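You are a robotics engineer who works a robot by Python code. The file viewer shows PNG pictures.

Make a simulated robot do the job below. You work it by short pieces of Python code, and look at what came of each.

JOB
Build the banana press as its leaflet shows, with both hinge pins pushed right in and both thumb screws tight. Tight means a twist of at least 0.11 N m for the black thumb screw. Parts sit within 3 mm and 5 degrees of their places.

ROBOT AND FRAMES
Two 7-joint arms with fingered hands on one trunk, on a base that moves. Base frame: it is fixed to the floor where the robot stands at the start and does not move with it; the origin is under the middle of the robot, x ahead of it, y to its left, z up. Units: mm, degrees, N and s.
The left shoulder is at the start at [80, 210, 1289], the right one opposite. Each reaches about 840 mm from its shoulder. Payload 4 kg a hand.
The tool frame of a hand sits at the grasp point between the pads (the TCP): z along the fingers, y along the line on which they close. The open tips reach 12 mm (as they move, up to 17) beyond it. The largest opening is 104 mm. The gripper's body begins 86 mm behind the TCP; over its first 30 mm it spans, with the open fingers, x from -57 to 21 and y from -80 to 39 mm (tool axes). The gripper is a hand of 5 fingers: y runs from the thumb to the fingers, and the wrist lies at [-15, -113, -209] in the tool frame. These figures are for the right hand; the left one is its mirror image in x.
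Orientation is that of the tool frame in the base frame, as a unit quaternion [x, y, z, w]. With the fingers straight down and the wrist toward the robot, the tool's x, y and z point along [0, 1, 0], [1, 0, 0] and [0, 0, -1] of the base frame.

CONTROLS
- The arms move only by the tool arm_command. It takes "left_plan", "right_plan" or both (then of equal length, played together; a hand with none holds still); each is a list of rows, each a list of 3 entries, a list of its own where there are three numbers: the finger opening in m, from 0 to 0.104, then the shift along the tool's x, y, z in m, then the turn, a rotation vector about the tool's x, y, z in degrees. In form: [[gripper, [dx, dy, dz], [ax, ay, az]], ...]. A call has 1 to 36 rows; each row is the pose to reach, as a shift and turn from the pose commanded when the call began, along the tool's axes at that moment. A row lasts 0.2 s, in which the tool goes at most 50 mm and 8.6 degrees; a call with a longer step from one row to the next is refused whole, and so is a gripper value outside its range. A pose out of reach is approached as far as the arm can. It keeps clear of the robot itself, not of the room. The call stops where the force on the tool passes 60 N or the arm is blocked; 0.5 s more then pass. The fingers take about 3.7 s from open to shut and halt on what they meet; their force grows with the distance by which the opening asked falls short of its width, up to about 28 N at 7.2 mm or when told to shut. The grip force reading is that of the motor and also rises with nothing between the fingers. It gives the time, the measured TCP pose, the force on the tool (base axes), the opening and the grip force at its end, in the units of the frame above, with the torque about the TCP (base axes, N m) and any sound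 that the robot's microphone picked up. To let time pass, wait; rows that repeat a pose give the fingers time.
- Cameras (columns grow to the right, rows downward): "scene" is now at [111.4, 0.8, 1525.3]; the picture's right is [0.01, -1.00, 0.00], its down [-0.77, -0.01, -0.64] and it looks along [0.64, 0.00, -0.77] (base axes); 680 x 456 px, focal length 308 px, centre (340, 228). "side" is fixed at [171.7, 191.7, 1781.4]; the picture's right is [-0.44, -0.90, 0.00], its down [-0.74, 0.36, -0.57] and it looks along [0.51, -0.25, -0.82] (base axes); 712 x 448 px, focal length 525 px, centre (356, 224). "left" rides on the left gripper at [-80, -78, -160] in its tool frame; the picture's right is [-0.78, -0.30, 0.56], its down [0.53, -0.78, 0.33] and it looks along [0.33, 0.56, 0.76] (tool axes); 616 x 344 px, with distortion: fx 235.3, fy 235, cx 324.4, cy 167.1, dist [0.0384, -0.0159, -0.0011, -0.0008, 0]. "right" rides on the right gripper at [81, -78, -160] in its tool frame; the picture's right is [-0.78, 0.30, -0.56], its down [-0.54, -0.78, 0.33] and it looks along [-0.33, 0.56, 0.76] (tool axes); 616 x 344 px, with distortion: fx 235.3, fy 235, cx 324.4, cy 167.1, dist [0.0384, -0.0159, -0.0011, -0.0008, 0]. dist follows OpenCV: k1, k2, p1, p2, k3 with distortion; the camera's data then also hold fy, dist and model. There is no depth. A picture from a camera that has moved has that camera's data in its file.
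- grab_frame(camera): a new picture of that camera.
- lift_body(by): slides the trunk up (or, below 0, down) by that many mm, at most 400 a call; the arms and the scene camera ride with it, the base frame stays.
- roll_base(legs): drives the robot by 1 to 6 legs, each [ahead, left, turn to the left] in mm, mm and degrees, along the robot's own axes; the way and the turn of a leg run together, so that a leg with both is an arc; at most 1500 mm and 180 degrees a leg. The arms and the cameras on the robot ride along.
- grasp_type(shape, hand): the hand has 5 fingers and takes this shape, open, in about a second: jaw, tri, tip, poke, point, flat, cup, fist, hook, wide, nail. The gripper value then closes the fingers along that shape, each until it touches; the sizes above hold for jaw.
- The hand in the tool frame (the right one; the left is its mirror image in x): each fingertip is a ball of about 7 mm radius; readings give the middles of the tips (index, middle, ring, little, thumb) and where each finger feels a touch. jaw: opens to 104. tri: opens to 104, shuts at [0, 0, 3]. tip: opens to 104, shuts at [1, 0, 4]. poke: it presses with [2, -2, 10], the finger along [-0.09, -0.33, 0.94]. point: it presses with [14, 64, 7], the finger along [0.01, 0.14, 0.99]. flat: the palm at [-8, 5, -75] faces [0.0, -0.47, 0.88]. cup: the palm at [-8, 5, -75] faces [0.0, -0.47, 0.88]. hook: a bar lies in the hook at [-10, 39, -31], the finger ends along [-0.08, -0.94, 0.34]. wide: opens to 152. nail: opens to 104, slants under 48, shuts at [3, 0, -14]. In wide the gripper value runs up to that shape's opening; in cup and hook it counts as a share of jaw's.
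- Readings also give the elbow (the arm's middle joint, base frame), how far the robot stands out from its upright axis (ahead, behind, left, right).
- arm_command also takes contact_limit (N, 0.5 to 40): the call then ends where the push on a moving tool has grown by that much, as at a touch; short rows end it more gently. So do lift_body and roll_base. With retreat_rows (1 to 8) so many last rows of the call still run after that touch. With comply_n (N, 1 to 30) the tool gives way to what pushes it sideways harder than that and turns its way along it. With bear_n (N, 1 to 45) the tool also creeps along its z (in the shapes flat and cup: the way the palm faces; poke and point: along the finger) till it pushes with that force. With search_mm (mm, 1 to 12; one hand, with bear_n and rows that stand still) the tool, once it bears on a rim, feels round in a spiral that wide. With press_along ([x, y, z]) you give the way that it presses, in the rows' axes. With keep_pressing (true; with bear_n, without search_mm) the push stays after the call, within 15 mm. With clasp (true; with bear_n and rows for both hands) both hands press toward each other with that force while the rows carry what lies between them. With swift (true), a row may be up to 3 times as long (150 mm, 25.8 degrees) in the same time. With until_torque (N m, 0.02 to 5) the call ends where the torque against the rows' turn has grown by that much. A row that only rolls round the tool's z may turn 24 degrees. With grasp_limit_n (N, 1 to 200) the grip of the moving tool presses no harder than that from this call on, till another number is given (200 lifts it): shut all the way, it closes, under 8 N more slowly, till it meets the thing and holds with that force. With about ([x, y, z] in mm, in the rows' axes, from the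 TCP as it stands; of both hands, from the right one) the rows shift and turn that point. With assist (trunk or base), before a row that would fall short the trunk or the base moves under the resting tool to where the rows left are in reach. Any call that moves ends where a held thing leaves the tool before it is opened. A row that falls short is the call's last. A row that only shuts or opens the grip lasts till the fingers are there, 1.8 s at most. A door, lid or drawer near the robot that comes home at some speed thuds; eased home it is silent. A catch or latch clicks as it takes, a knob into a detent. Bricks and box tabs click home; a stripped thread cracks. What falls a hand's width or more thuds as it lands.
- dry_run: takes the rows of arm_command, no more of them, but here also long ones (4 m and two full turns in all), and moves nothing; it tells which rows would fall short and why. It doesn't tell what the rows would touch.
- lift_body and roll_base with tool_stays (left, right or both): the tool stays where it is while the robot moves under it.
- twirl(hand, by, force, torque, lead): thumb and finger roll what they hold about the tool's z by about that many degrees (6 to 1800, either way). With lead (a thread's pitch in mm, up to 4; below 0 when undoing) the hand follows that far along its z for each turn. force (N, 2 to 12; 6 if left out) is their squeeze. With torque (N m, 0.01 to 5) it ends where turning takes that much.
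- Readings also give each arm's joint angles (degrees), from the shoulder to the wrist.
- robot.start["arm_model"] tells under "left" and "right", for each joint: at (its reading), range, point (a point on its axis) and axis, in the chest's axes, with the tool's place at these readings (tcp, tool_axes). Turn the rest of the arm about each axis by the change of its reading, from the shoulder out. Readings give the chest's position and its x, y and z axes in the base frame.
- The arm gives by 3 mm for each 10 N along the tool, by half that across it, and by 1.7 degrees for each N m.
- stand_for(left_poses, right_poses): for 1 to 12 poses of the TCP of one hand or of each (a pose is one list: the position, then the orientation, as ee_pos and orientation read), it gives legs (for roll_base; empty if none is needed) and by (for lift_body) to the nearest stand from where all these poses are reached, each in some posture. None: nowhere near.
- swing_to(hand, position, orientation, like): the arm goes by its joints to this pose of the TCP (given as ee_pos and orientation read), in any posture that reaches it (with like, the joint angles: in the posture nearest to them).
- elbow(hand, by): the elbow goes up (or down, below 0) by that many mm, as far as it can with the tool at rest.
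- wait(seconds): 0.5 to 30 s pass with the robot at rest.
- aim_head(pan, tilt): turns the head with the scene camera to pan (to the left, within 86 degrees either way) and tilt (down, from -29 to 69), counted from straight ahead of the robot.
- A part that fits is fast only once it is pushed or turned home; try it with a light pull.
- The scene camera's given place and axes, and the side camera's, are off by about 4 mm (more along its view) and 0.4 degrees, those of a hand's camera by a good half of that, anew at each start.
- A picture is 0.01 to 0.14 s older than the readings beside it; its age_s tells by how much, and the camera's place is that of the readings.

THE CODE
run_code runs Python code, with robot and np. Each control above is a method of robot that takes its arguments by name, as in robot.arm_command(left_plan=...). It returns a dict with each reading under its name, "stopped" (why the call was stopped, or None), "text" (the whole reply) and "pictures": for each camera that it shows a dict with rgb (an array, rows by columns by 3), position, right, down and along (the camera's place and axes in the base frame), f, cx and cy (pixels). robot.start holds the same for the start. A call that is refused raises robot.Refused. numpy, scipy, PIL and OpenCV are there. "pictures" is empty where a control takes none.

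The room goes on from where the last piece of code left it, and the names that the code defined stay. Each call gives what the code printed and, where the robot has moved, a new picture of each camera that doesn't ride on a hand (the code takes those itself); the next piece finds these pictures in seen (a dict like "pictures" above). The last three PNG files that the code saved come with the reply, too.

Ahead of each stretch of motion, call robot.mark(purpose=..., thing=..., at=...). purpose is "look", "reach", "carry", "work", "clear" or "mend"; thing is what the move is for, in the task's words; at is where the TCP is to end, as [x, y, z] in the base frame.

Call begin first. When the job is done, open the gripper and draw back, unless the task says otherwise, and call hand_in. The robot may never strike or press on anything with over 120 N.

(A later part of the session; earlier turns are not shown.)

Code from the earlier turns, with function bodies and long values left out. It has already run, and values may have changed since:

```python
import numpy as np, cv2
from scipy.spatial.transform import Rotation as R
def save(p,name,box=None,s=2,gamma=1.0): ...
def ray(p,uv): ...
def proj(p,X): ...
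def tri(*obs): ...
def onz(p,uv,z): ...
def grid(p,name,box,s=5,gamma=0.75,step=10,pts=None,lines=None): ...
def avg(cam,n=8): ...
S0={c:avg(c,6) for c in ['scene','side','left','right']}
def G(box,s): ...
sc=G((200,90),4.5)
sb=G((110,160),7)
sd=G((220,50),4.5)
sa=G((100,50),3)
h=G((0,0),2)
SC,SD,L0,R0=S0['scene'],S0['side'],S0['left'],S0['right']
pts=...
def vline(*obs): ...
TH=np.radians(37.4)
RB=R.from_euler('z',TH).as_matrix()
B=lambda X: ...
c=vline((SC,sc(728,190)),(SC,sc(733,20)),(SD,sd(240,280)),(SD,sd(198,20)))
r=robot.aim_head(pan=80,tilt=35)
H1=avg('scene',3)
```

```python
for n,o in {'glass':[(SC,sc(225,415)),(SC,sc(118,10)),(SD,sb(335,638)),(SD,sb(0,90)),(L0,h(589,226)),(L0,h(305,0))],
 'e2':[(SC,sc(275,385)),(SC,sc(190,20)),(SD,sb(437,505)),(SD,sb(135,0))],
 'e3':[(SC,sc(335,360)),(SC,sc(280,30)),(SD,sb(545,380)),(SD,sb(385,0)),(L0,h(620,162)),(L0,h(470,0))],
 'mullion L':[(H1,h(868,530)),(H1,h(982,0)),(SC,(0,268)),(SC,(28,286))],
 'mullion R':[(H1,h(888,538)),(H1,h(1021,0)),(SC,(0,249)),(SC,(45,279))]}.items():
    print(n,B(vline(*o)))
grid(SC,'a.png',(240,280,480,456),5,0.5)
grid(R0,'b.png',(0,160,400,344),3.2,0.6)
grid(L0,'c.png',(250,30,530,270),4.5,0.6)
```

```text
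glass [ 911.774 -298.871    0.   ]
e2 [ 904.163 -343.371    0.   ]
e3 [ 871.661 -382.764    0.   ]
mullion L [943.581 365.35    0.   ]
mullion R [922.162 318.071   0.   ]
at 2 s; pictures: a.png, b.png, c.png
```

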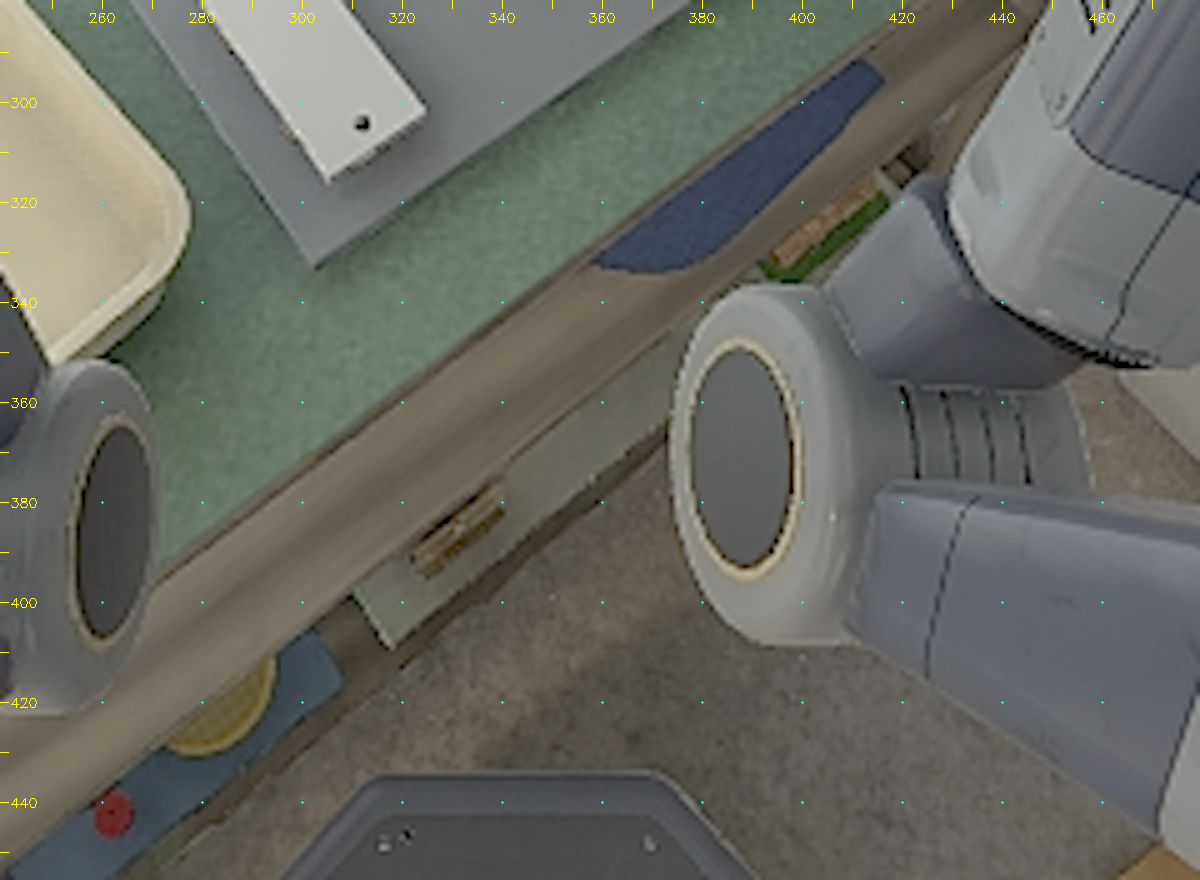

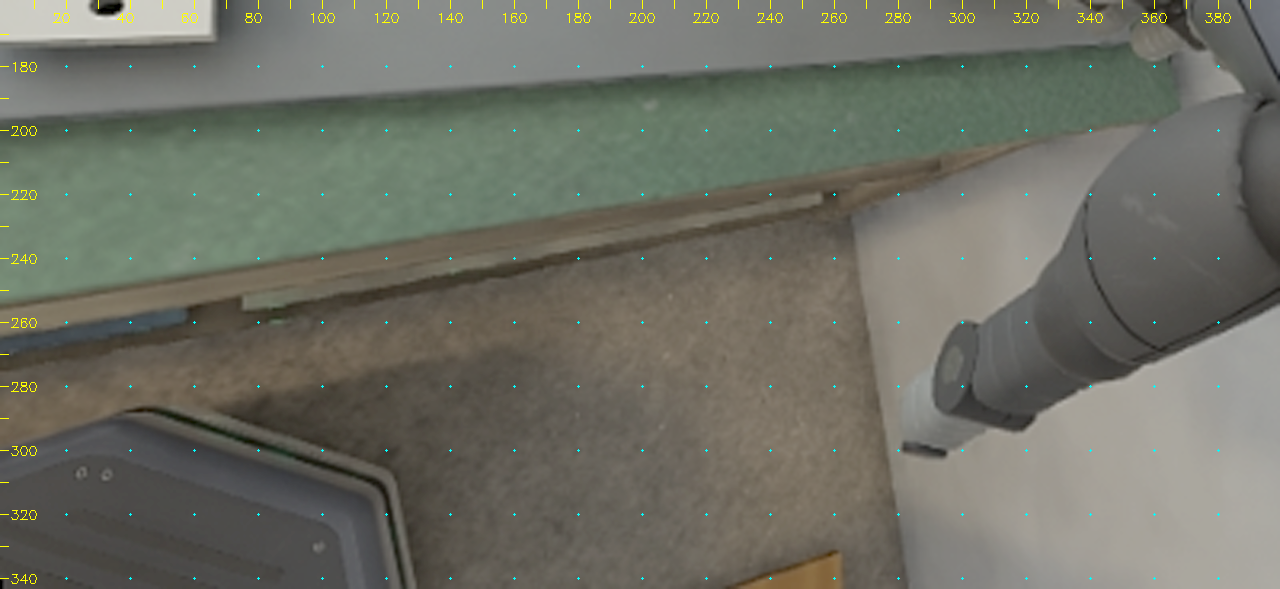

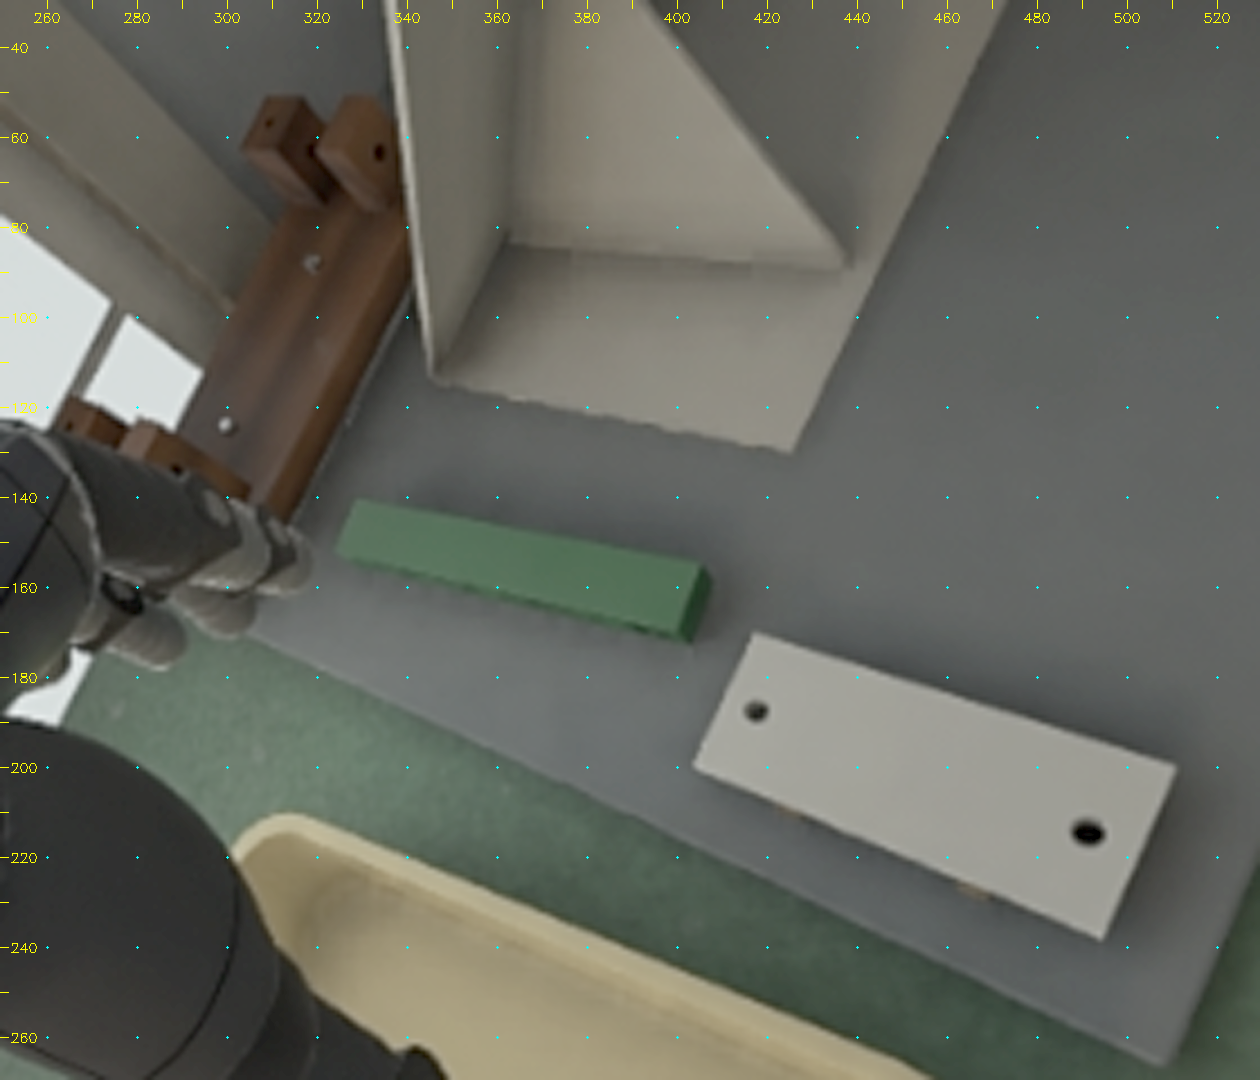

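```python
g1=G((240,280),5); g2=G((0,160),3.2)
X,e=tri((SC,g1(650,843)),(R0,g2(82,473)));print('base screw',X,e)
X,e=tri((SC,g1(660,773)),(R0,g2(143,410)));print('base corner',X,e)
for z in [0,200,400,600]:
    print(z,B(onz(R0,g2(838,552),z)),B(onz(R0,g2(730,588),z)),B(onz(SC,g1(1120,878),z)),B(onz(SC,g1(1152,842),z)))
print('floor',B(onz(R0,g2(852,220),0)),B(onz(R0,g2(907,588),0)),B(onz(R0,g2(0,362),0)),B(onz(SC,g1(400,680),0)))
grid(SC,'a.png',(400,250,680,456),4.5,0.5)
grid(SD,'b.png',(380,250,712,448),3.5,0.5)
```

```text
base screw [228.463 -26.749 627.972] [array([-18.1, -23.6]), array([ 4. , 41.6])]
base corner [258.543 -32.317 646.04 ] [array([-17.8, -24.9]), array([ 1.5, 43.6])]
0 [-152.686 -717.4      0.   ] [-132.924 -570.608    0.   ] [-132.065 -517.898    0.   ] [-132.509 -557.488    0.   ]
200 [ -91.03  -653.804  200.   ] [ -74.399 -530.265  200.   ] [-103.081 -458.779  200.   ] [-103.467 -493.178  200.   ]
400 [ -29.374 -590.209  400.   ] [ -15.873 -489.922  400.   ] [ -74.097 -399.66   400.   ] [ -74.424 -428.868  400.   ]
600 [  32.282 -526.614  600.   ] [  42.652 -449.579  600.   ] [ -45.112 -340.541  600.   ] [ -45.382 -364.557  600.   ]
floor [ 304.655 -821.176    0.   ] [-240.027 -809.846    0.   ] [343.161  62.997   0.   ] [ 326.304 -136.332    0.   ]
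at 2 s; pictures: a.png, b.png
```

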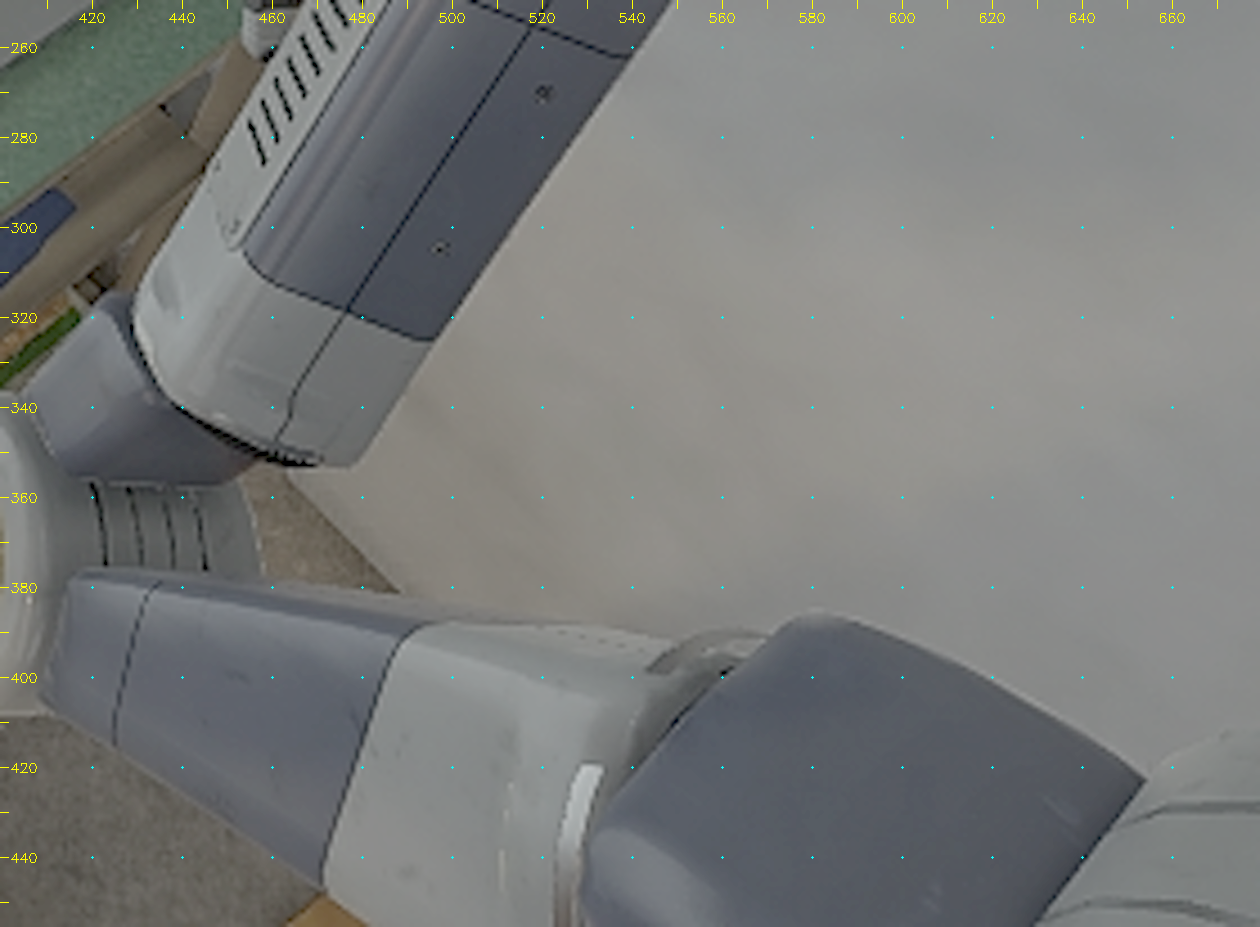

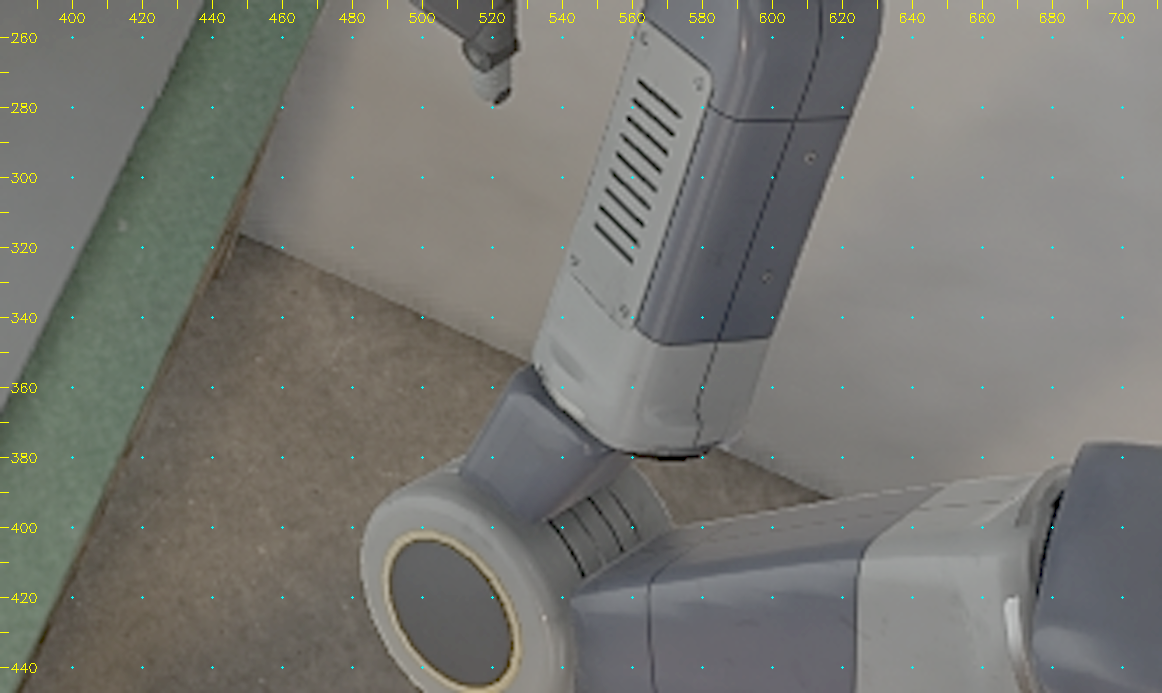

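```python
robot.mark(purpose='look',thing='the floor in front of the banana press parts',at=[456,-188,1105])
r=robot.aim_head(pan=-15,tilt=69)
H2=avg('scene',4)
print({a:b for a,b in H2.items() if a!='rgb'})
grid(H2,'a.png',(250,200,680,456),3,0.6)
```

```text
{'position': array([  88.1,  -14.4, 1503.2]), 'right': array([-0.258, -0.966,  0.001]), 'down': array([-0.9  ,  0.24 , -0.362]), 'along': array([ 0.35 , -0.094, -0.932]), 'f': 308.3, 'cx': 340.0, 'cy': 228.0, 'age_s': 0.037}
at 4 s; pictures: scene, side, a.png
```

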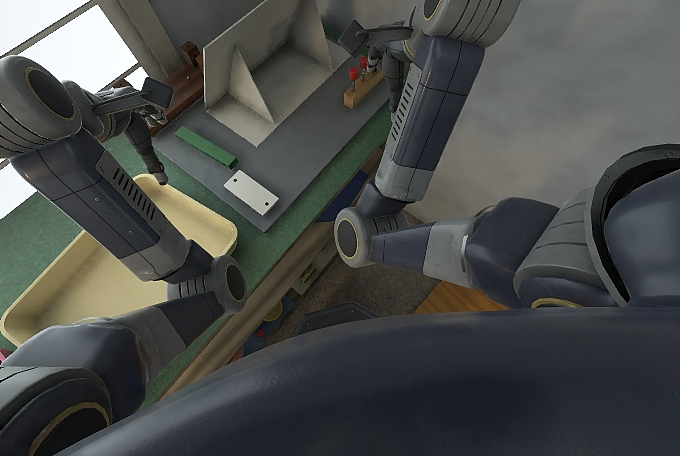

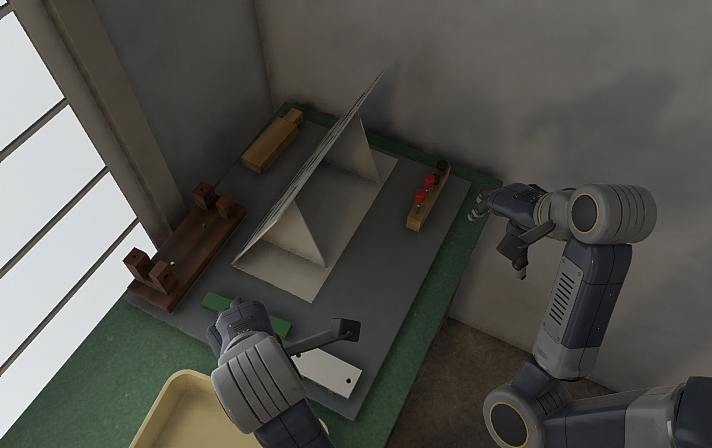

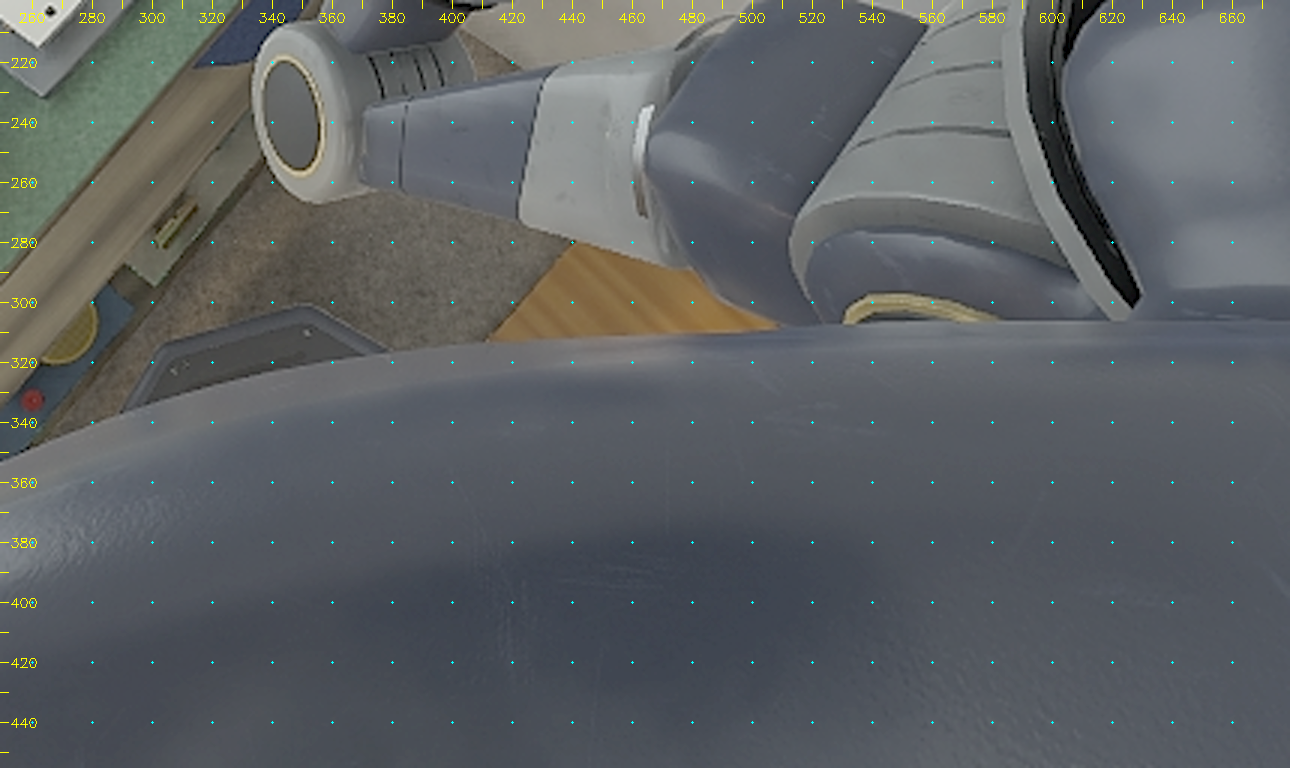

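```python
g3=G((250,200),3)
for z in [-100,0,50,100,200,400]:
    print(z,'R',B(onz(R0,g2(838,552),z))[:2],B(onz(R0,g2(730,588),z))[:2],B(onz(R0,g2(844,588),z))[:2],'H2',B(onz(H2,g3(487,341),z))[:2],B(onz(H2,g3(577,241),z))[:2],B(onz(H2,g3(776,327),z))[:2],B(onz(H2,g3(695,272),z))[:2])
X,e=tri((SC,g1(650,843)),(R0,g2(319,546)),(H2,g3(307,332)));print('base screw',X,e)
X,e=tri((SC,g1(384,845)),(R0,g2(82,473)),(H2,g3(175,371)));print('base screw',X,e)
for z in [100,150,200]:
    print(z,onz(R0,g2(150,407),z),onz(R0,g2(392,470),z),onz(R0,g2(415,586),z))
grid(R0,'a.png',(180,290,320,344),9,0.6)
grid(H2,'b.png',(380,250,530,330),8,0.6)
```

```text
-100 R [-183.514 -749.198] [-162.187 -590.779] [-233.688 -750.243] H2 [-126.805 -415.785] [-159.249 -654.469] [-500.903 -733.297] [-348.248 -732.259]
0 R [-152.686 -717.4  ] [-132.924 -570.608] [-199.178 -718.369] H2 [-115.076 -393.902] [-145.496 -617.697] [-465.839 -691.608] [-322.706 -690.635]
50 R [-137.272 -701.501] [-118.293 -560.522] [-181.923 -702.432] H2 [-109.211 -382.96 ] [-138.62  -599.312] [-448.307 -670.764] [-309.935 -669.824]
100 R [-121.858 -685.602] [-103.661 -550.436] [-164.668 -686.494] H2 [-103.346 -372.018] [-131.743 -580.926] [-430.775 -649.92 ] [-297.164 -649.012]
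200 R [ -91.03  -653.804] [ -74.399 -530.265] [-130.158 -654.62 ] H2 [ -91.617 -350.135] [-117.99  -544.154] [-395.711 -608.232] [-271.622 -607.388]
400 R [ -29.374 -590.209] [ -15.873 -489.922] [ -61.137 -590.871] H2 [ -68.158 -306.368] [ -90.483 -470.612] [-325.583 -524.855] [-220.538 -524.141]
base screw [211.203 -94.657 248.997] [array([-1.1, -0.3]), array([1.5, 1.4]), array([-0.5, -0.2])]
base screw [209.606  85.331 239.422] [array([-1. , -0.3]), array([1.5, 1.8]), array([-0.6, -0.3])]
100 [251.487 110.434 100.   ] [ 262.923 -101.934  100.   ] [ 179.064 -185.14   100.   ]
150 [257.005 101.07  150.   ] [ 267.949 -102.165  150.   ] [ 187.697 -181.793  150.   ]
200 [262.524  91.705 200.   ] [ 272.976 -102.396  200.   ] [ 196.33  -178.445  200.   ]
at 4 s; pictures: a.png, b.png
```

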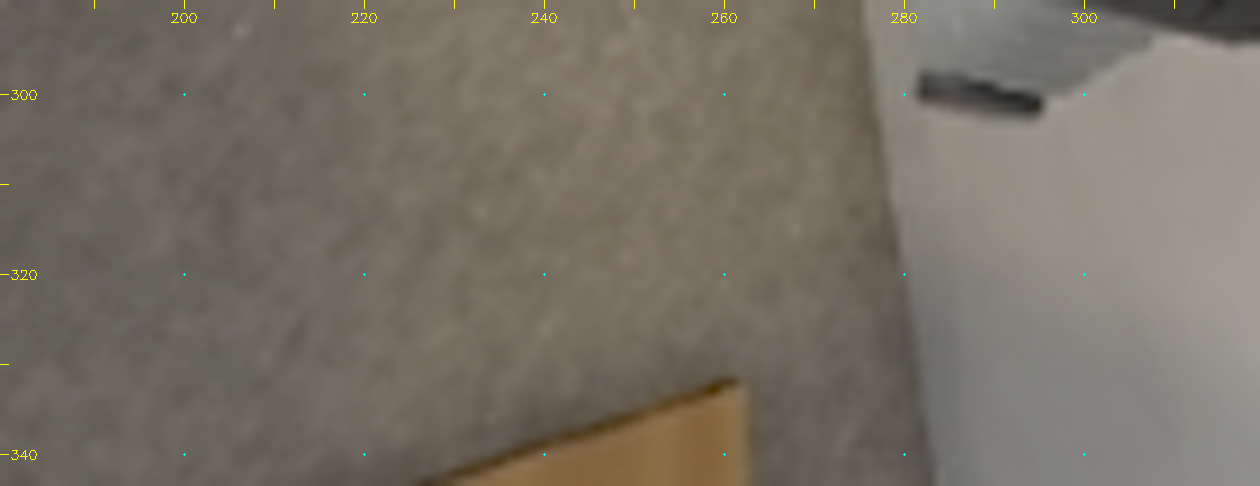

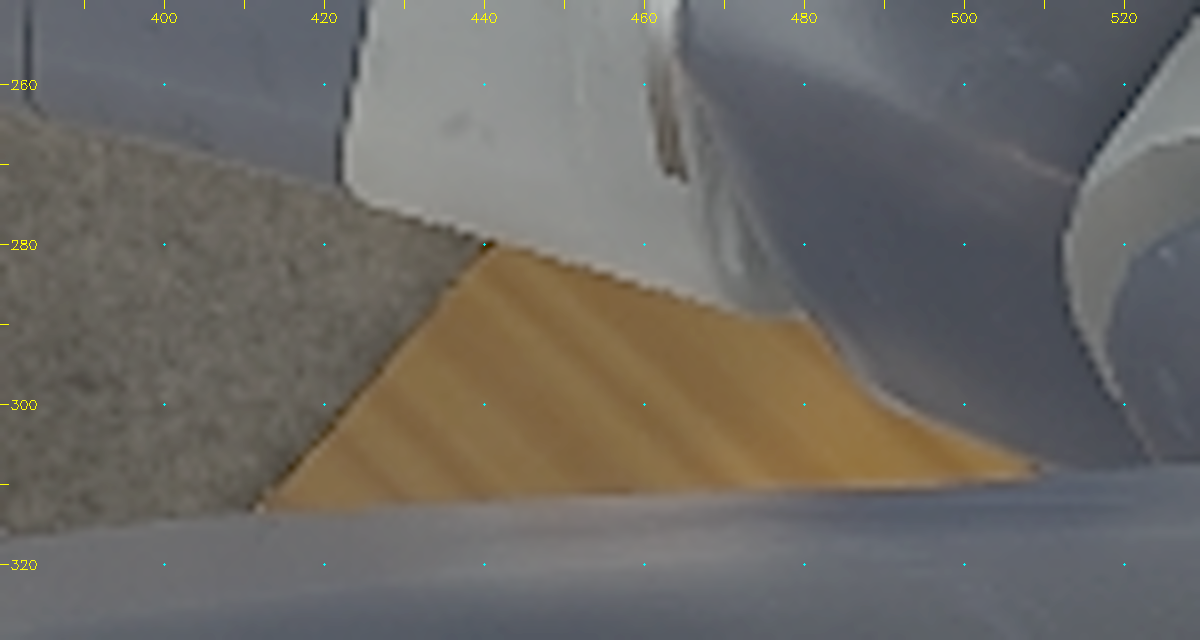

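```python
from scipy.optimize import least_squares, minimize
AM=robot.start['arm_model']
W=lambda X:RB@np.array(X,float)      # bench -> base frame
def rod(a,t):
    K=np.array([[0,-a[2],a[1]],[a[2],0,-a[0]],[-a[1],a[0],0]]);return np.eye(3)+np.sin(t)*K+(1-np.cos(t))*K@K
_AM={hd:dict(at=np.array(m['at']),pt=np.array(m['point']),ax=np.array([np.array(a)/np.linalg.norm(a) for a in m['axis']]),tcp=np.array(m['tcp']),Rt=R.from_matrix(np.array(m['tool_axes']).T).as_matrix(),rng=np.array(m['range'])) for hd,m in AM.items()}
def fk(hd,q,chest):
    m=_AM[hd];Rm=chest[1].copy();t=np.array(chest[0],float);P=[]
    for i in range(7):
        P.append(Rm@m['pt'][i]+t)
        Ri=rod(m['ax'][i],np.radians(q[i]-m['at'][i]))
        t=t+Rm@(m['pt'][i]-Ri@m['pt'][i]);Rm=Rm@Ri
    return Rm@m['tcp']+t,Rm@m['Rt'],np.array(P)
def chestB(X,Y,hdg,z): return (np.array([X,Y,z],float),R.from_euler('z',hdg,degrees=True).as_matrix())
def chest_now(r): return (RB.T@np.array(r['chest position']),RB.T@np.array(r['chest axes']).T)
def pose(r,hd): return RB.T@np.array(r[hd+'_ee_pos']),RB.T@R.from_quat(r[hd+'_orientation']).as_matrix()
LAST=r
for hd in ['left','right']:
    p,Rm,P=fk(hd,r[hd+'_joint angles'],chest_now(r));print(p,pose(r,hd)[0],P[[1,3,5]])
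def Rdown(yaw):   # tool z down, tool y at this heading (bench frame)
    c,s=np.cos(np.radians(yaw)),np.sin(np.radians(yaw))
    return np.array([[-s,c,0],[c,s,0],[0,0,-1.]]).T
def P7(p,Rm): return list(W(p))+list(R.from_matrix(RB@Rm).as_quat())
for hd in ['left','right']:
    x=robot.stand_for(**{hd+'_poses':[P7([822,-630,850],Rdown(0)),P7([822,-310,845],Rdown(0))]})
    print(hd,x['text'])
for n,uv,z in [('blk top FL',sd(95,484),858),('blk top NL',sd(183,522),858),('blk bot NL',sd(188,559),828),('blk top NR',sd(346,337),858),('blk top FR',sd(264,301),858),('tongue F',sd(328,260),858),('tongue N',sd(372,278),858),
  ('base bot NL',sb(428,1071),828),('base top NL',sb(402,1032),846),('base top FL',sb(120,892),846),('base bot NR',sb(960,376),828),('base top NR',sb(945,333),846)]:
    print(n,B(onz(SD,uv,z)))
```

```text
[ 476.134 -121.923 1091.473] [ 476.995 -123.758 1089.5  ] [[ 191.448  118.853 1289.902]
 [ 274.793   -2.936 1027.911]
 [ 395.344  -40.998 1300.683]]
[ 247.567 -424.233 1107.68 ] [ 248.291 -425.855 1105.   ] [[ -63.65  -214.801 1289.844]
 [ 125.463 -218.584 1056.148]
 [ 148.131 -366.94  1316.66 ]]
left legs: None
by: None
right legs: None
by: None
blk top FL [ 861.123 -570.866  858.   ]
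blk top NL [ 806.212 -569.13   858.   ]
blk bot NL [ 808.159 -568.686  828.   ]
blk top NR [ 797.773 -721.296  858.   ]
blk top FR [ 852.237 -725.233  858.   ]
tongue F [ 836.988 -768.979  858.   ]
tongue N [ 807.806 -767.443  858.   ]
base bot NL [ 777.728 -186.471  828.   ]
base top NL [ 781.673 -188.36   846.   ]
base top FL [ 881.165 -187.818  846.   ]
base bot NR [ 776.021 -456.658  828.   ]
base top NR [ 779.581 -459.122  846.   ]
at 4 s; pictures: scene, side
```

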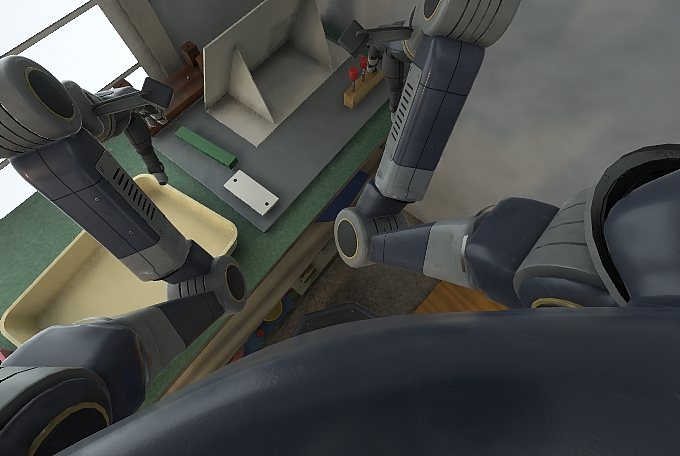

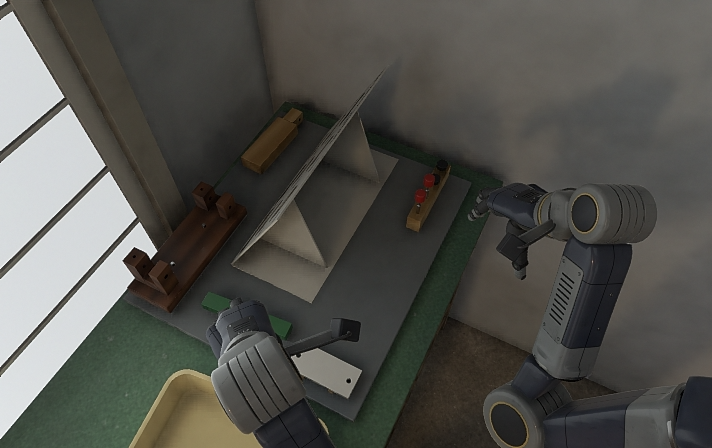

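```python
TRI=np.array([[736,826],[583,1094],[575,1092],[537,826.]])
def d_stand(X):
    X=np.atleast_2d(X);q=X[:,[0,2]];dm=np.full(len(X),1e9);ins=np.ones(len(X),bool)
    for i in range(len(TRI)):
        a,b=TRI[i],TRI[(i+1)%len(TRI)];e=b-a;t=np.clip((q-a)@e/(e@e),0,1)
        dm=np.minimum(dm,np.linalg.norm(q-a-t[:,None]*e,axis=1));ins&=(e[0]*(q-a)[:,1]-e[1]*(q-a)[:,0])>0
    d2=np.where(ins,-dm,dm);dy=np.maximum(X[:,1]+321,-749-X[:,1])
    return np.where((d2>0)&(dy>0),np.hypot(d2,dy),np.maximum(d2,dy))
def d_env(X):
    X=np.atleast_2d(X)
    db=np.where((X[:,0]<293)&(X[:,2]>828),np.hypot(293-X[:,0],X[:,2]-828),np.maximum(293-X[:,0],X[:,2]-828))
    return np.stack([d_stand(X),900-X[:,0],X[:,1]+808,db],1)
def hand_sph(hd,op=70):
    o=op/2+7
    S=np.array([[6,o,3,9],[-11,o,4,9],[-28,o,0,9],[-43,o,-19,9],[0,-o,2,9],[0,-o*.5-28,-35,13],[0,-45,-70,18],
      [8,o*.5+33,-35,12],[-15,o*.5+33,-35,12],[-45,o*.5+30,-45,12],[8,25,-75,18],[-15,25,-75,18],[-42,20,-80,18],
      [0,-15,-110,30],[-30,-15,-110,30],[-15,-50,-135,36],[-15,-80,-165,38],[84,-83,-167,30],[40,-80,-165,15]],float)
    if hd=='left': S[:,0]*=-1
    return S
def spheres(hd,q,ch,op=70):
    p,Rm,P=fk(hd,q,ch);S=hand_sph(hd,op)
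    C=[p+S[:,:3]@Rm.T,np.linspace(P[1],P[3],6),np.linspace(P[3],P[5],10)[1:]]
    rr=np.r_[S[:,3],[50]*5,60,[40]*8,47]
    return np.vstack(C),rr,p,Rm,P
def clear(hd,q,ch,op=70):
    C,rr,p,Rm,P=spheres(hd,q,ch,op);return d_env(C)-rr[:,None]
CAM={}
for hd in ['left','right']:
    p,Rm=pose(robot.start,hd);c=robot.start['pictures'][hd]
    CAM[hd]=(Rm.T@(RB.T@c['position']-p),Rm.T@RB.T@np.array([c['right'],c['down'],c['along']]).T)
print(CAM)
mask=np.ones((344,616),np.uint8)
cv2.fillPoly(mask,[np.array([[322,150],[385,122],[410,122],[545,218],[616,220],[616,344],[460,344],[400,255],[320,297],[280,305],[282,275],[350,200],[385,187],[350,180]])],0)
from scipy.ndimage import distance_transform_edt as edt, map_coordinates
mk=np.pad(mask,400);SDM=edt(mk)-edt(1-mk)
LP=np.array([[734-153*t,y,828+262*t] for t in np.linspace(.04,.96,5) for y in np.linspace(-738,-332,7)])
def lookcost(x,hd,base,pts=LP,ret=False):
    q=x[:7];ch=chestB(*base,x[7]*5+1290)
    C,rr,p,Rm,P=spheres(hd,q,ch,104);cl=d_env(C)-rr[:,None]
    c=p+Rm@CAM[hd][0];Rc=Rm@CAM[hd][1]
    def pr(X):
        Y=(X-c)@Rc;return Y[:,:2]/np.maximum(Y[:,2:],20)*238+[324,167]
    uv=pr(pts);sdv=map_coordinates(SDM,[np.clip(uv[:,1]+400,0,1143),np.clip(uv[:,0]+400,0,1415)],order=1)
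    J=np.stack([pr(pts+[0,1,0])-uv,pr(pts+[-.5,0,.866])-uv],2);sv=np.linalg.svd(J,compute_uv=False)[:,1]
    front=(c-[734,0,828])@[.866,0,.5]
    if ret: return c,sdv.reshape(5,-1).round(),sv.reshape(5,-1).round(2),cl.min(0),p,P[[1,3,5]]
    return np.sum(np.minimum(sdv-4,0)**2)/4000-10*np.mean(np.log(np.minimum(sv,1.2)+.05))+np.sum(np.minimum(cl-35,0)**2)/50+min(front-100,0)**2/100
import time
rng=np.random.default_rng(0);res=[];t0=time.time()
bd=[(a+6,b-6) for a,b in _AM['right']['rng']]+[(-10,25)]
while time.time()-t0<25:
    x0=np.array([rng.uniform(-10,70),rng.uniform(60,110),rng.uniform(-130,130),rng.uniform(20,90),rng.uniform(-150,150),rng.uniform(-105,105),rng.uniform(-160,160),5])
    s=minimize(lookcost,x0,args=('right',(5,-400,45)),bounds=bd,method='L-BFGS-B',options=dict(maxiter=80));res.append((s.fun,s.x))
res.sort(key=lambda a:a[0])
for f,x in res[:12]: print(round(f,2),x.round())
print(*lookcost(res[0][1],'right',(5,-400,45),ret=True),sep='\n')
```

```text
{'left': (array([ -80.625,  -77.925, -159.076]), array([[-0.777,  0.535,  0.333],
       [-0.298, -0.777,  0.554],
       [ 0.555,  0.331,  0.763]])), 'right': (array([  80.407,  -75.886, -157.5  ]), array([[-0.776, -0.534, -0.335],
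       [ 0.295, -0.777,  0.556],
       [-0.558,  0.333,  0.761]]))}
1.16 [ 31. 103. 141.  42.  20. 109. -76.  25.]
1.16 [ 31. 103. 141.  42.  20. 109. -76.  25.]
1.16 [ 31. 103. 141.  42.  20. 109. -76.  25.]
2.14 [  51.   81.  109.    8.   60.  109. -139.   25.]
2.23 [  63.   96. -141.   33.  -45.  109.  -76.   25.]
2.56 [  44.   81.  105.   11. -115. -109.   54.   25.]
3.29 [ 38.  79.  90.  14.  77. 109. -64.  25.]
3.33 [  66.   91. -141.    8.  139. -109.   31.    4.]
3.38 [  55.   77.  -71.    8. -115.  109. -123.   25.]
3.4 [  59.   85.   87.    8.   89.  109. -157.    9.]
3.42 [  42.   79.   89.    9. -101. -109.  121.   25.]
3.6 [  60.   79.  -65.    8.   61. -109.   40.   18.]
[ 775.408 -547.031 1283.8  ]
[[-12.   9.   7.   5.   4.   2.  -6.]
 [-11.  51.  69.  67.  65.  53.  -8.]
 [ -9.  52. 113. 129. 112.  51. -10.]
 [ -7.  54. 114. 134. 102.  49. -12.]
 [ -6.  56.  76.  74.  49.  32. -14.]]
[[0.88 0.88 0.88 0.88 0.88 0.88 0.88]
 [0.88 0.88 0.88 0.88 0.88 0.88 0.88]
 [0.88 0.88 0.88 0.88 0.88 0.88 0.88]
 [0.89 0.89 0.89 0.89 0.89 0.89 0.89]
 [0.89 0.89 0.89 0.89 0.89 0.89 0.89]]
[ 74.412  84.149 219.83  340.373]
[ 613.742 -510.737 1185.937]
[[ 207.98  -494.191 1415.2  ]
 [ 485.612 -412.584 1496.785]
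 [ 751.948 -486.866 1378.731]]
at 4 s; pictures: none, as the robot has not moved
```

```python
def ik(hd,p,Rm,ch,q0,w=0.01,fix=None,mar=2):
    rg=_AM[hd]['rng'];q0=np.clip(np.array(q0,float),rg[:,0]+mar+.01,rg[:,1]-mar-.01)
    def f(q):
        a,b,_=fk(hd,q,ch);e=np.r_[a-p,R.from_matrix(b@Rm.T).as_rotvec()*200,w*(q-q0)]
        if fix: e=np.r_[e,[(q[i]-v)*0.3 for i,v in fix.items()]]
        return e
    s=least_squares(f,q0,bounds=(rg[:,0]+mar,rg[:,1]-mar),max_nfev=60)
    return s.x,np.linalg.norm(s.fun[:6])
def camview(hd,p,Rm,X):
    c=p+Rm@CAM[hd][0];Rc=Rm@CAM[hd][1];Y=(np.atleast_2d(X)-c)@Rc;uv=Y[:,:2]/np.maximum(Y[:,2:],20)*238+[324,167]
    u=uv[:,0] if hd=='right' else 642-uv[:,0]
    return uv,map_coordinates(SDM,[np.clip(uv[:,1]+400,0,1143),np.clip(u+400,0,1415)],order=1)
q0=np.array(LAST['right_joint angles'])
FL=np.array([[-150,-717,0],[-115,-394,0],[-100,-280,0],[-500,-680,0],[-450,-300,0]])
for q1 in [np.array([31,103,141,42,-160,-109,104.]),np.array([31,103,141,42,20,109,-76.])]:
  for t in np.linspace(0,1,11):
    q=q0+t*(q1-q0);ch=chestB(3,-1,-37.4,1415);p,Rm,P=fk('right',q,ch)
    print(round(t,1),p.round(),clear('right',q,ch,104).min(0).round(),camview('right',p,Rm,FL)[1].round(),'| at stand',fk('right',q,chestB(5,-400,45,1415))[0].round(),clear('right',q,chestB(5,-400,45,1415),104).min(0).round())
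def Rg(yaw,pitch=0,roll=0): return Rdown(yaw)@R.from_euler('x',pitch,degrees=True).as_matrix()@R.from_euler('y',roll,degrees=True).as_matrix()
for Yc in [-350,-420,-480]:
  for pitch in [0,8,15]:
    for z in [1240,1290,1340]:
        ch=chestB(12,Yc,45,z)
        q,e=ik('right',np.array([828,-645,846]),Rg(-2,pitch),ch,[45,85,140,40,-120,-25,0],fix={2:138})
        print(Yc,pitch,z,q.round(),round(e,1),clear('right',q,ch).min(0).round())
```

```text
0.0 [ 248. -424. 1234.] [301. 586. 300. 331.] [  17.   -9.  -20.  -71. -124.] | at stand [ 457. -213. 1234.] [191. 357. 264. 298.]
0.1 [ 198. -487. 1208.] [356. 631. 229. 343.] [ 3. 20. 39.  3. -0.] | at stand [ 512. -271. 1208.] [ 97. 299. 264. 318.]
0.2 [ 143. -520. 1179.] [373. 663. 204. 348.] [ 11.  31.  26.   3. -24.] | at stand [ 538. -330. 1179.] [ 46. 279. 264. 312.]
0.3 [  96. -530. 1150.] [371. 661. 167. 352.] [ 63.  28.  36.  32. -11.] | at stand [ 541. -378. 1150.] [ 11. 241. 264. 276.]
0.4 [  61. -524. 1128.] [380. 657. 119. 365.] [18. 81. 63.  8. 55.] | at stand [ 531. -412. 1128.] [ 10. 201. 264. 250.]
0.5 [  39. -513. 1115.] [400. 662.  96. 371.] [-58.  42.  68. -93.  21.] | at stand [ 518. -432. 1115.] [ 33. 185. 264. 239.]
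0.6 [  27. -507. 1112.] [429. 674.  86. 368.] [-131.    7.   36. -200.  -33.] | at stand [ 510. -443. 1112.] [ 41. 178. 264. 243.]
0.7 [  18. -512. 1118.] [465. 694.  73. 370.] [-231.   -2.   31. -277.  -57.] | at stand [ 514. -452. 1118.] [ 44. 168. 264. 257.]
0.8 [   9. -533. 1131.] [507. 720.  52. 381.] [-259.   27.   59. -259.  -36.] | at stand [ 533. -464. 1131.] [ 41. 148. 261. 277.]
0.9 [  -4. -570. 1153.] [522. 751.  19. 402.] [-153.   50.   91. -123.   24.] | at stand [ 568. -482. 1153.] [ 54. 117. 245. 304.]
1.0 [ -23. -621. 1188.] [547. 786. -18. 440.] [-17. 113. 144.  25.  88.] | at stand [ 616. -508. 1188.] [ 76.  82. 222. 342.]
0.0 [ 248. -424. 1234.] [301. 586. 300. 331.] [  17.   -9.  -20.  -71. -124.] | at stand [ 457. -213. 1234.] [191. 357. 264. 298.]
0.1 [ 262. -548. 1264.] [318. 585. 184. 343.] [ -90. -183. -232. -216. -400.] | at stand [ 581. -215. 1264.] [166. 243. 264. 318.]
0.2 [ 231. -666. 1294.] [373. 629.  74. 362.] [-258. -404. -469. -400. -409.] | at stand [ 695. -262. 1294.] [176. 138. 264. 343.]
0.3 [ 158. -765. 1315.] [371. 661. -16. 387.] [-400. -566. -566. -400. -477.] | at stand [ 783. -347. 1315.] [226.  61. 264. 373.]
0.4 [  56. -829. 1315.] [380. 657. -69. 417.] [-400. -566. -566. -400. -492.] | at stand [ 833. -457. 1315.] [209.  20. 264. 404.]
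0.5 [ -54. -849. 1289.] [400. 662. -81. 450.] [-400. -400. -535. -361. -422.] | at stand [ 838. -568. 1289.] [188.  26. 167. 409.]
0.6 [-140. -826. 1239.] [429. 674. -46. 487.] [-361. -400. -400. -158. -307.] | at stand [ 804. -651. 1239.] [171.  74.  89. 365.]
0.7 [-179. -773. 1181.] [465. 694.  -4. 497.] [-160. -215. -238.  -28.  -71.] | at stand [ 746. -683. 1181.] [147.  94.  62. 315.]
0.8 [-161. -711. 1137.] [507. 720. -16. 486.] [-28. -37. -41.  69.  -6.] | at stand [ 687. -657. 1137.] [ 71.  85.  87. 282.]
0.9 [ -99. -658. 1135.] [553. 751. -20. 442.] [ 83.  77.  67. 135.  98.] | at stand [ 643. -588. 1135.] [ 40.  83. 151. 289.]
1.0 [ -23. -621. 1188.] [547. 786. -18. 440.] [-17. 113. 144.  25.  88.] | at stand [ 616. -508. 1188.] [ 76.  82. 222. 342.]
-350 0 1240 [ 58.  81. 138.  28. -97. -34. -56.] 0.0 [ 10.   6. 102.   5.]
-350 0 1290 [  63.   72.  138.   14. -103.  -31.  -49.] 0.0 [  5.   6. 102.   5.]
-350 0 1340 [  66.   63.  138.    4. -107.  -27.  -44.] 11.6 [ -1.  14. 107.  10.]
-350 8 1240 [  64.   76.  138.    8. -121.  -44.  -31.] 0.0 [  6.   1. 102.  -1.]
-350 8 1290 [  65.   70.  138.    4. -121.  -39.  -31.] 10.1 [ 10.   9. 105.   3.]
-350 8 1340 [  65.   65.  138.    4. -119.  -31.  -34.] 25.8 [ 13.  20. 111.  12.]
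-350 15 1240 [  65.   76.  138.    4. -128.  -49.  -25.] 14.0 [  9.   8. 106.  -1.]
-350 15 1290 [  64.   71.  138.    4. -127.  -43.  -26.] 25.1 [ 18.  16. 110.   4.]
-350 15 1340 [  64.   66.  138.    4. -125.  -35.  -27.] 39.7 [ 24.  27. 114.  13.]
-420 0 1240 [ 47.  85. 138.  40. -90. -30. -59.] 0.0 [ 17.   6. 102.   5.]
-420 0 1290 [ 50.  76. 138.  30. -91. -27. -56.] 0.0 [ 17.   6. 102.   5.]
-420 0 1340 [  56.   66.  138.   13. -105.  -24.  -42.] 0.0 [ 11.   6. 102.   5.]
-420 8 1240 [  51.   82.  138.   27. -114.  -38.  -35.] 0.0 [ 26.   1. 102.  -1.]
-420 8 1290 [  55.   73.  138.   13. -120.  -36.  -28.] 0.0 [ 23.   1. 102.  -1.]
-420 8 1340 [  59.   65.  138.    4. -124.  -32.  -23.] 10.4 [ 20.   9. 105.   4.]
-420 15 1240 [  58.   76.  138.    4. -131.  -51.  -17.] 0.0 [ 14.  -1. 102.  -6.]
-420 15 1290 [  58.   71.  138.    4. -130.  -44.  -18.] 10.8 [ 23.   6. 104.  -1.]
-420 15 1340 [  58.   66.  138.    4. -129.  -37.  -19.] 25.3 [ 30.  17. 107.   6.]
-480 0 1240 [ 38.  86. 138.  45. -88. -26. -57.] 0.0 [ 19.   6. 102.   5.]
-480 0 1290 [ 41.  78. 138.  36. -88. -23. -54.] 0.0 [ 20.   6. 102.   5.]
-480 0 1340 [ 46.  69. 138.  23. -97. -20. -44.] 0.0 [ 18.   6. 102.   5.]
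-480 8 1240 [  42.   85.  138.   34. -113.  -34.  -32.] 0.0 [ 31.   1. 102.  -1.]
-480 8 1290 [  46.   76.  138.   23. -117.  -32.  -27.] 0.0 [ 33.   1. 102.  -1.]
-480 8 1340 [  52.   64.  138.    4. -129.  -33.  -14.] 1.8 [ 25.   3. 102.   0.]
-480 15 1240 [  47.   80.  138.   18. -128.  -46.  -17.] 0.0 [ 31.  -1. 102.  -6.]
-480 15 1290 [  52.   71.  138.    4. -133.  -45.  -10.] 2.9 [ 26.   1. 102.  -5.]
-480 15 1340 [  52.   66.  138.    4. -132.  -38.  -11.] 17.3 [ 33.  11. 104.   2.]
at 4 s; pictures: none, as the robot has not moved
```

```python
def brief(r,hds=('left','right')):
    global LAST
    LAST=r
    print('t',r['time'],'stopped:',r['stopped'],'| chest',chest_now(r)[0].round(1),round(np.degrees(np.arctan2(chest_now(r)[1][1,0],chest_now(r)[1][0,0])),1))
    for hd in hds:
        p,Rm=pose(r,hd)
        print(' ',hd,p.round(1),'F',(RB.T@r[hd+'_wrist_force']).round(1),'T',(RB.T@r[hd+'_torque']).round(2),'op',r[hd+'_opening'],'gf',r[hd+'_grasp_force'],'q',np.round(r[hd+'_joint angles']),'elb',B(r[hd+'_elbow']).round())
    for k in r:
        if k not in robot.start and k!='pictures': print('  ',k,':',r[k])
def swing_check(hd,q1,ch=None,op=104,q0=None):
    q0=np.array(LAST[hd+'_joint angles']) if q0 is None else np.array(q0);ch=ch or chest_now(LAST)
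    return np.array([clear(hd,q0+t*(np.array(q1)-q0),ch,op).min(0) for t in np.linspace(0,1,15)]).min(0).round()
def swing_q(hd,q):
    p,Rm,_=fk(hd,q,chest_now(LAST));x=P7(p,Rm)
    r=robot.swing_to(hand=hd,position=x[:3],orientation=x[3:],like=[float(a) for a in q]);brief(r,[hd]);return r
def mark(purpose,thing,p): robot.mark(purpose=purpose,thing=thing,at=[float(a) for a in W(p)])
qm=np.array([-10,72,75,102,-71,-110,25.]);qL=np.array([31,103,141,42,-158,-109,104.])
ch=chestB(3,-1,-37.4,1415);p,Rm,P=fk('right',qm,ch)
print(p,camview('right',p,Rm,FL),swing_check('right',qm,ch),swing_check('right',qL,chestB(10,-460,45,1415),q0=qm))
```

```text
[  75.298 -545.956 1182.814] (array([[306.256,  78.509],
       [322.18 , 136.177],
       [326.905, 154.942],
       [366.234,  61.97 ],
       [378.452, 128.811]]), array([71.436, 12.295, -0.843, 62.559, -4.107])) [301. 586. 143. 331.] [ 24.  77. 169. 259.]
at 4 s; pictures: none, as the robot has not moved
```

```python
qm=np.array([-10,72,80,98,-78,-110,25.])
p,Rm,P=fk('right',qm,ch);print(p,camview('right',p,Rm,FL)[1],swing_check('right',qm,ch),swing_check('right',qL,chestB(10,-460,45,1415),q0=qm))
mark('look','the floor on the way to the leaflet',p)
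brief(robot.lift_body(by=125))
r=swing_q('right',qm)
F1=avg('right',3);save(F1,'a.png',None,2,0.7)
```

```text
[  66.794 -522.272 1156.455] [41.235 51.917 32.792 26.312 32.942] [301. 586. 138. 331.] [ 22.  77. 169. 253.]
t 6.1 stopped: None | chest [   2.5   -2.5 1414.3] -37.4
  left [ 477.2 -124.7 1214.4] F [-0.7 -0.1  0.4] T [-0.04  0.01 -0.02] op 103.7 gf 0.2 q [ -16.   33.   18.  121.   -9. -115.   -9.] elb [ 273.   -3. 1154.]
  right [ 248.8 -425.6 1230.3] F [-0.7  0.3 -0.4] T [-0.    0.03  0.  ] op 103.7 gf 0.0 q [ -33.   42.   36.  121.  -23. -115.  -22.] elb [ 124. -218. 1180.]
t 8.8 stopped: None | chest [   2.7   -2.4 1416.1] -37.4
  right [  65.8 -523.8 1155.9] F [ 0.   0.5 -0.6] T [-0.04 -0.02  0.02] op 103.7 gf 0.1 q [ -11.   80.   87.   99.  -85. -102.   23.] elb [ 212. -330. 1365.]
at 9 s; pictures: scene, side, a.png
```

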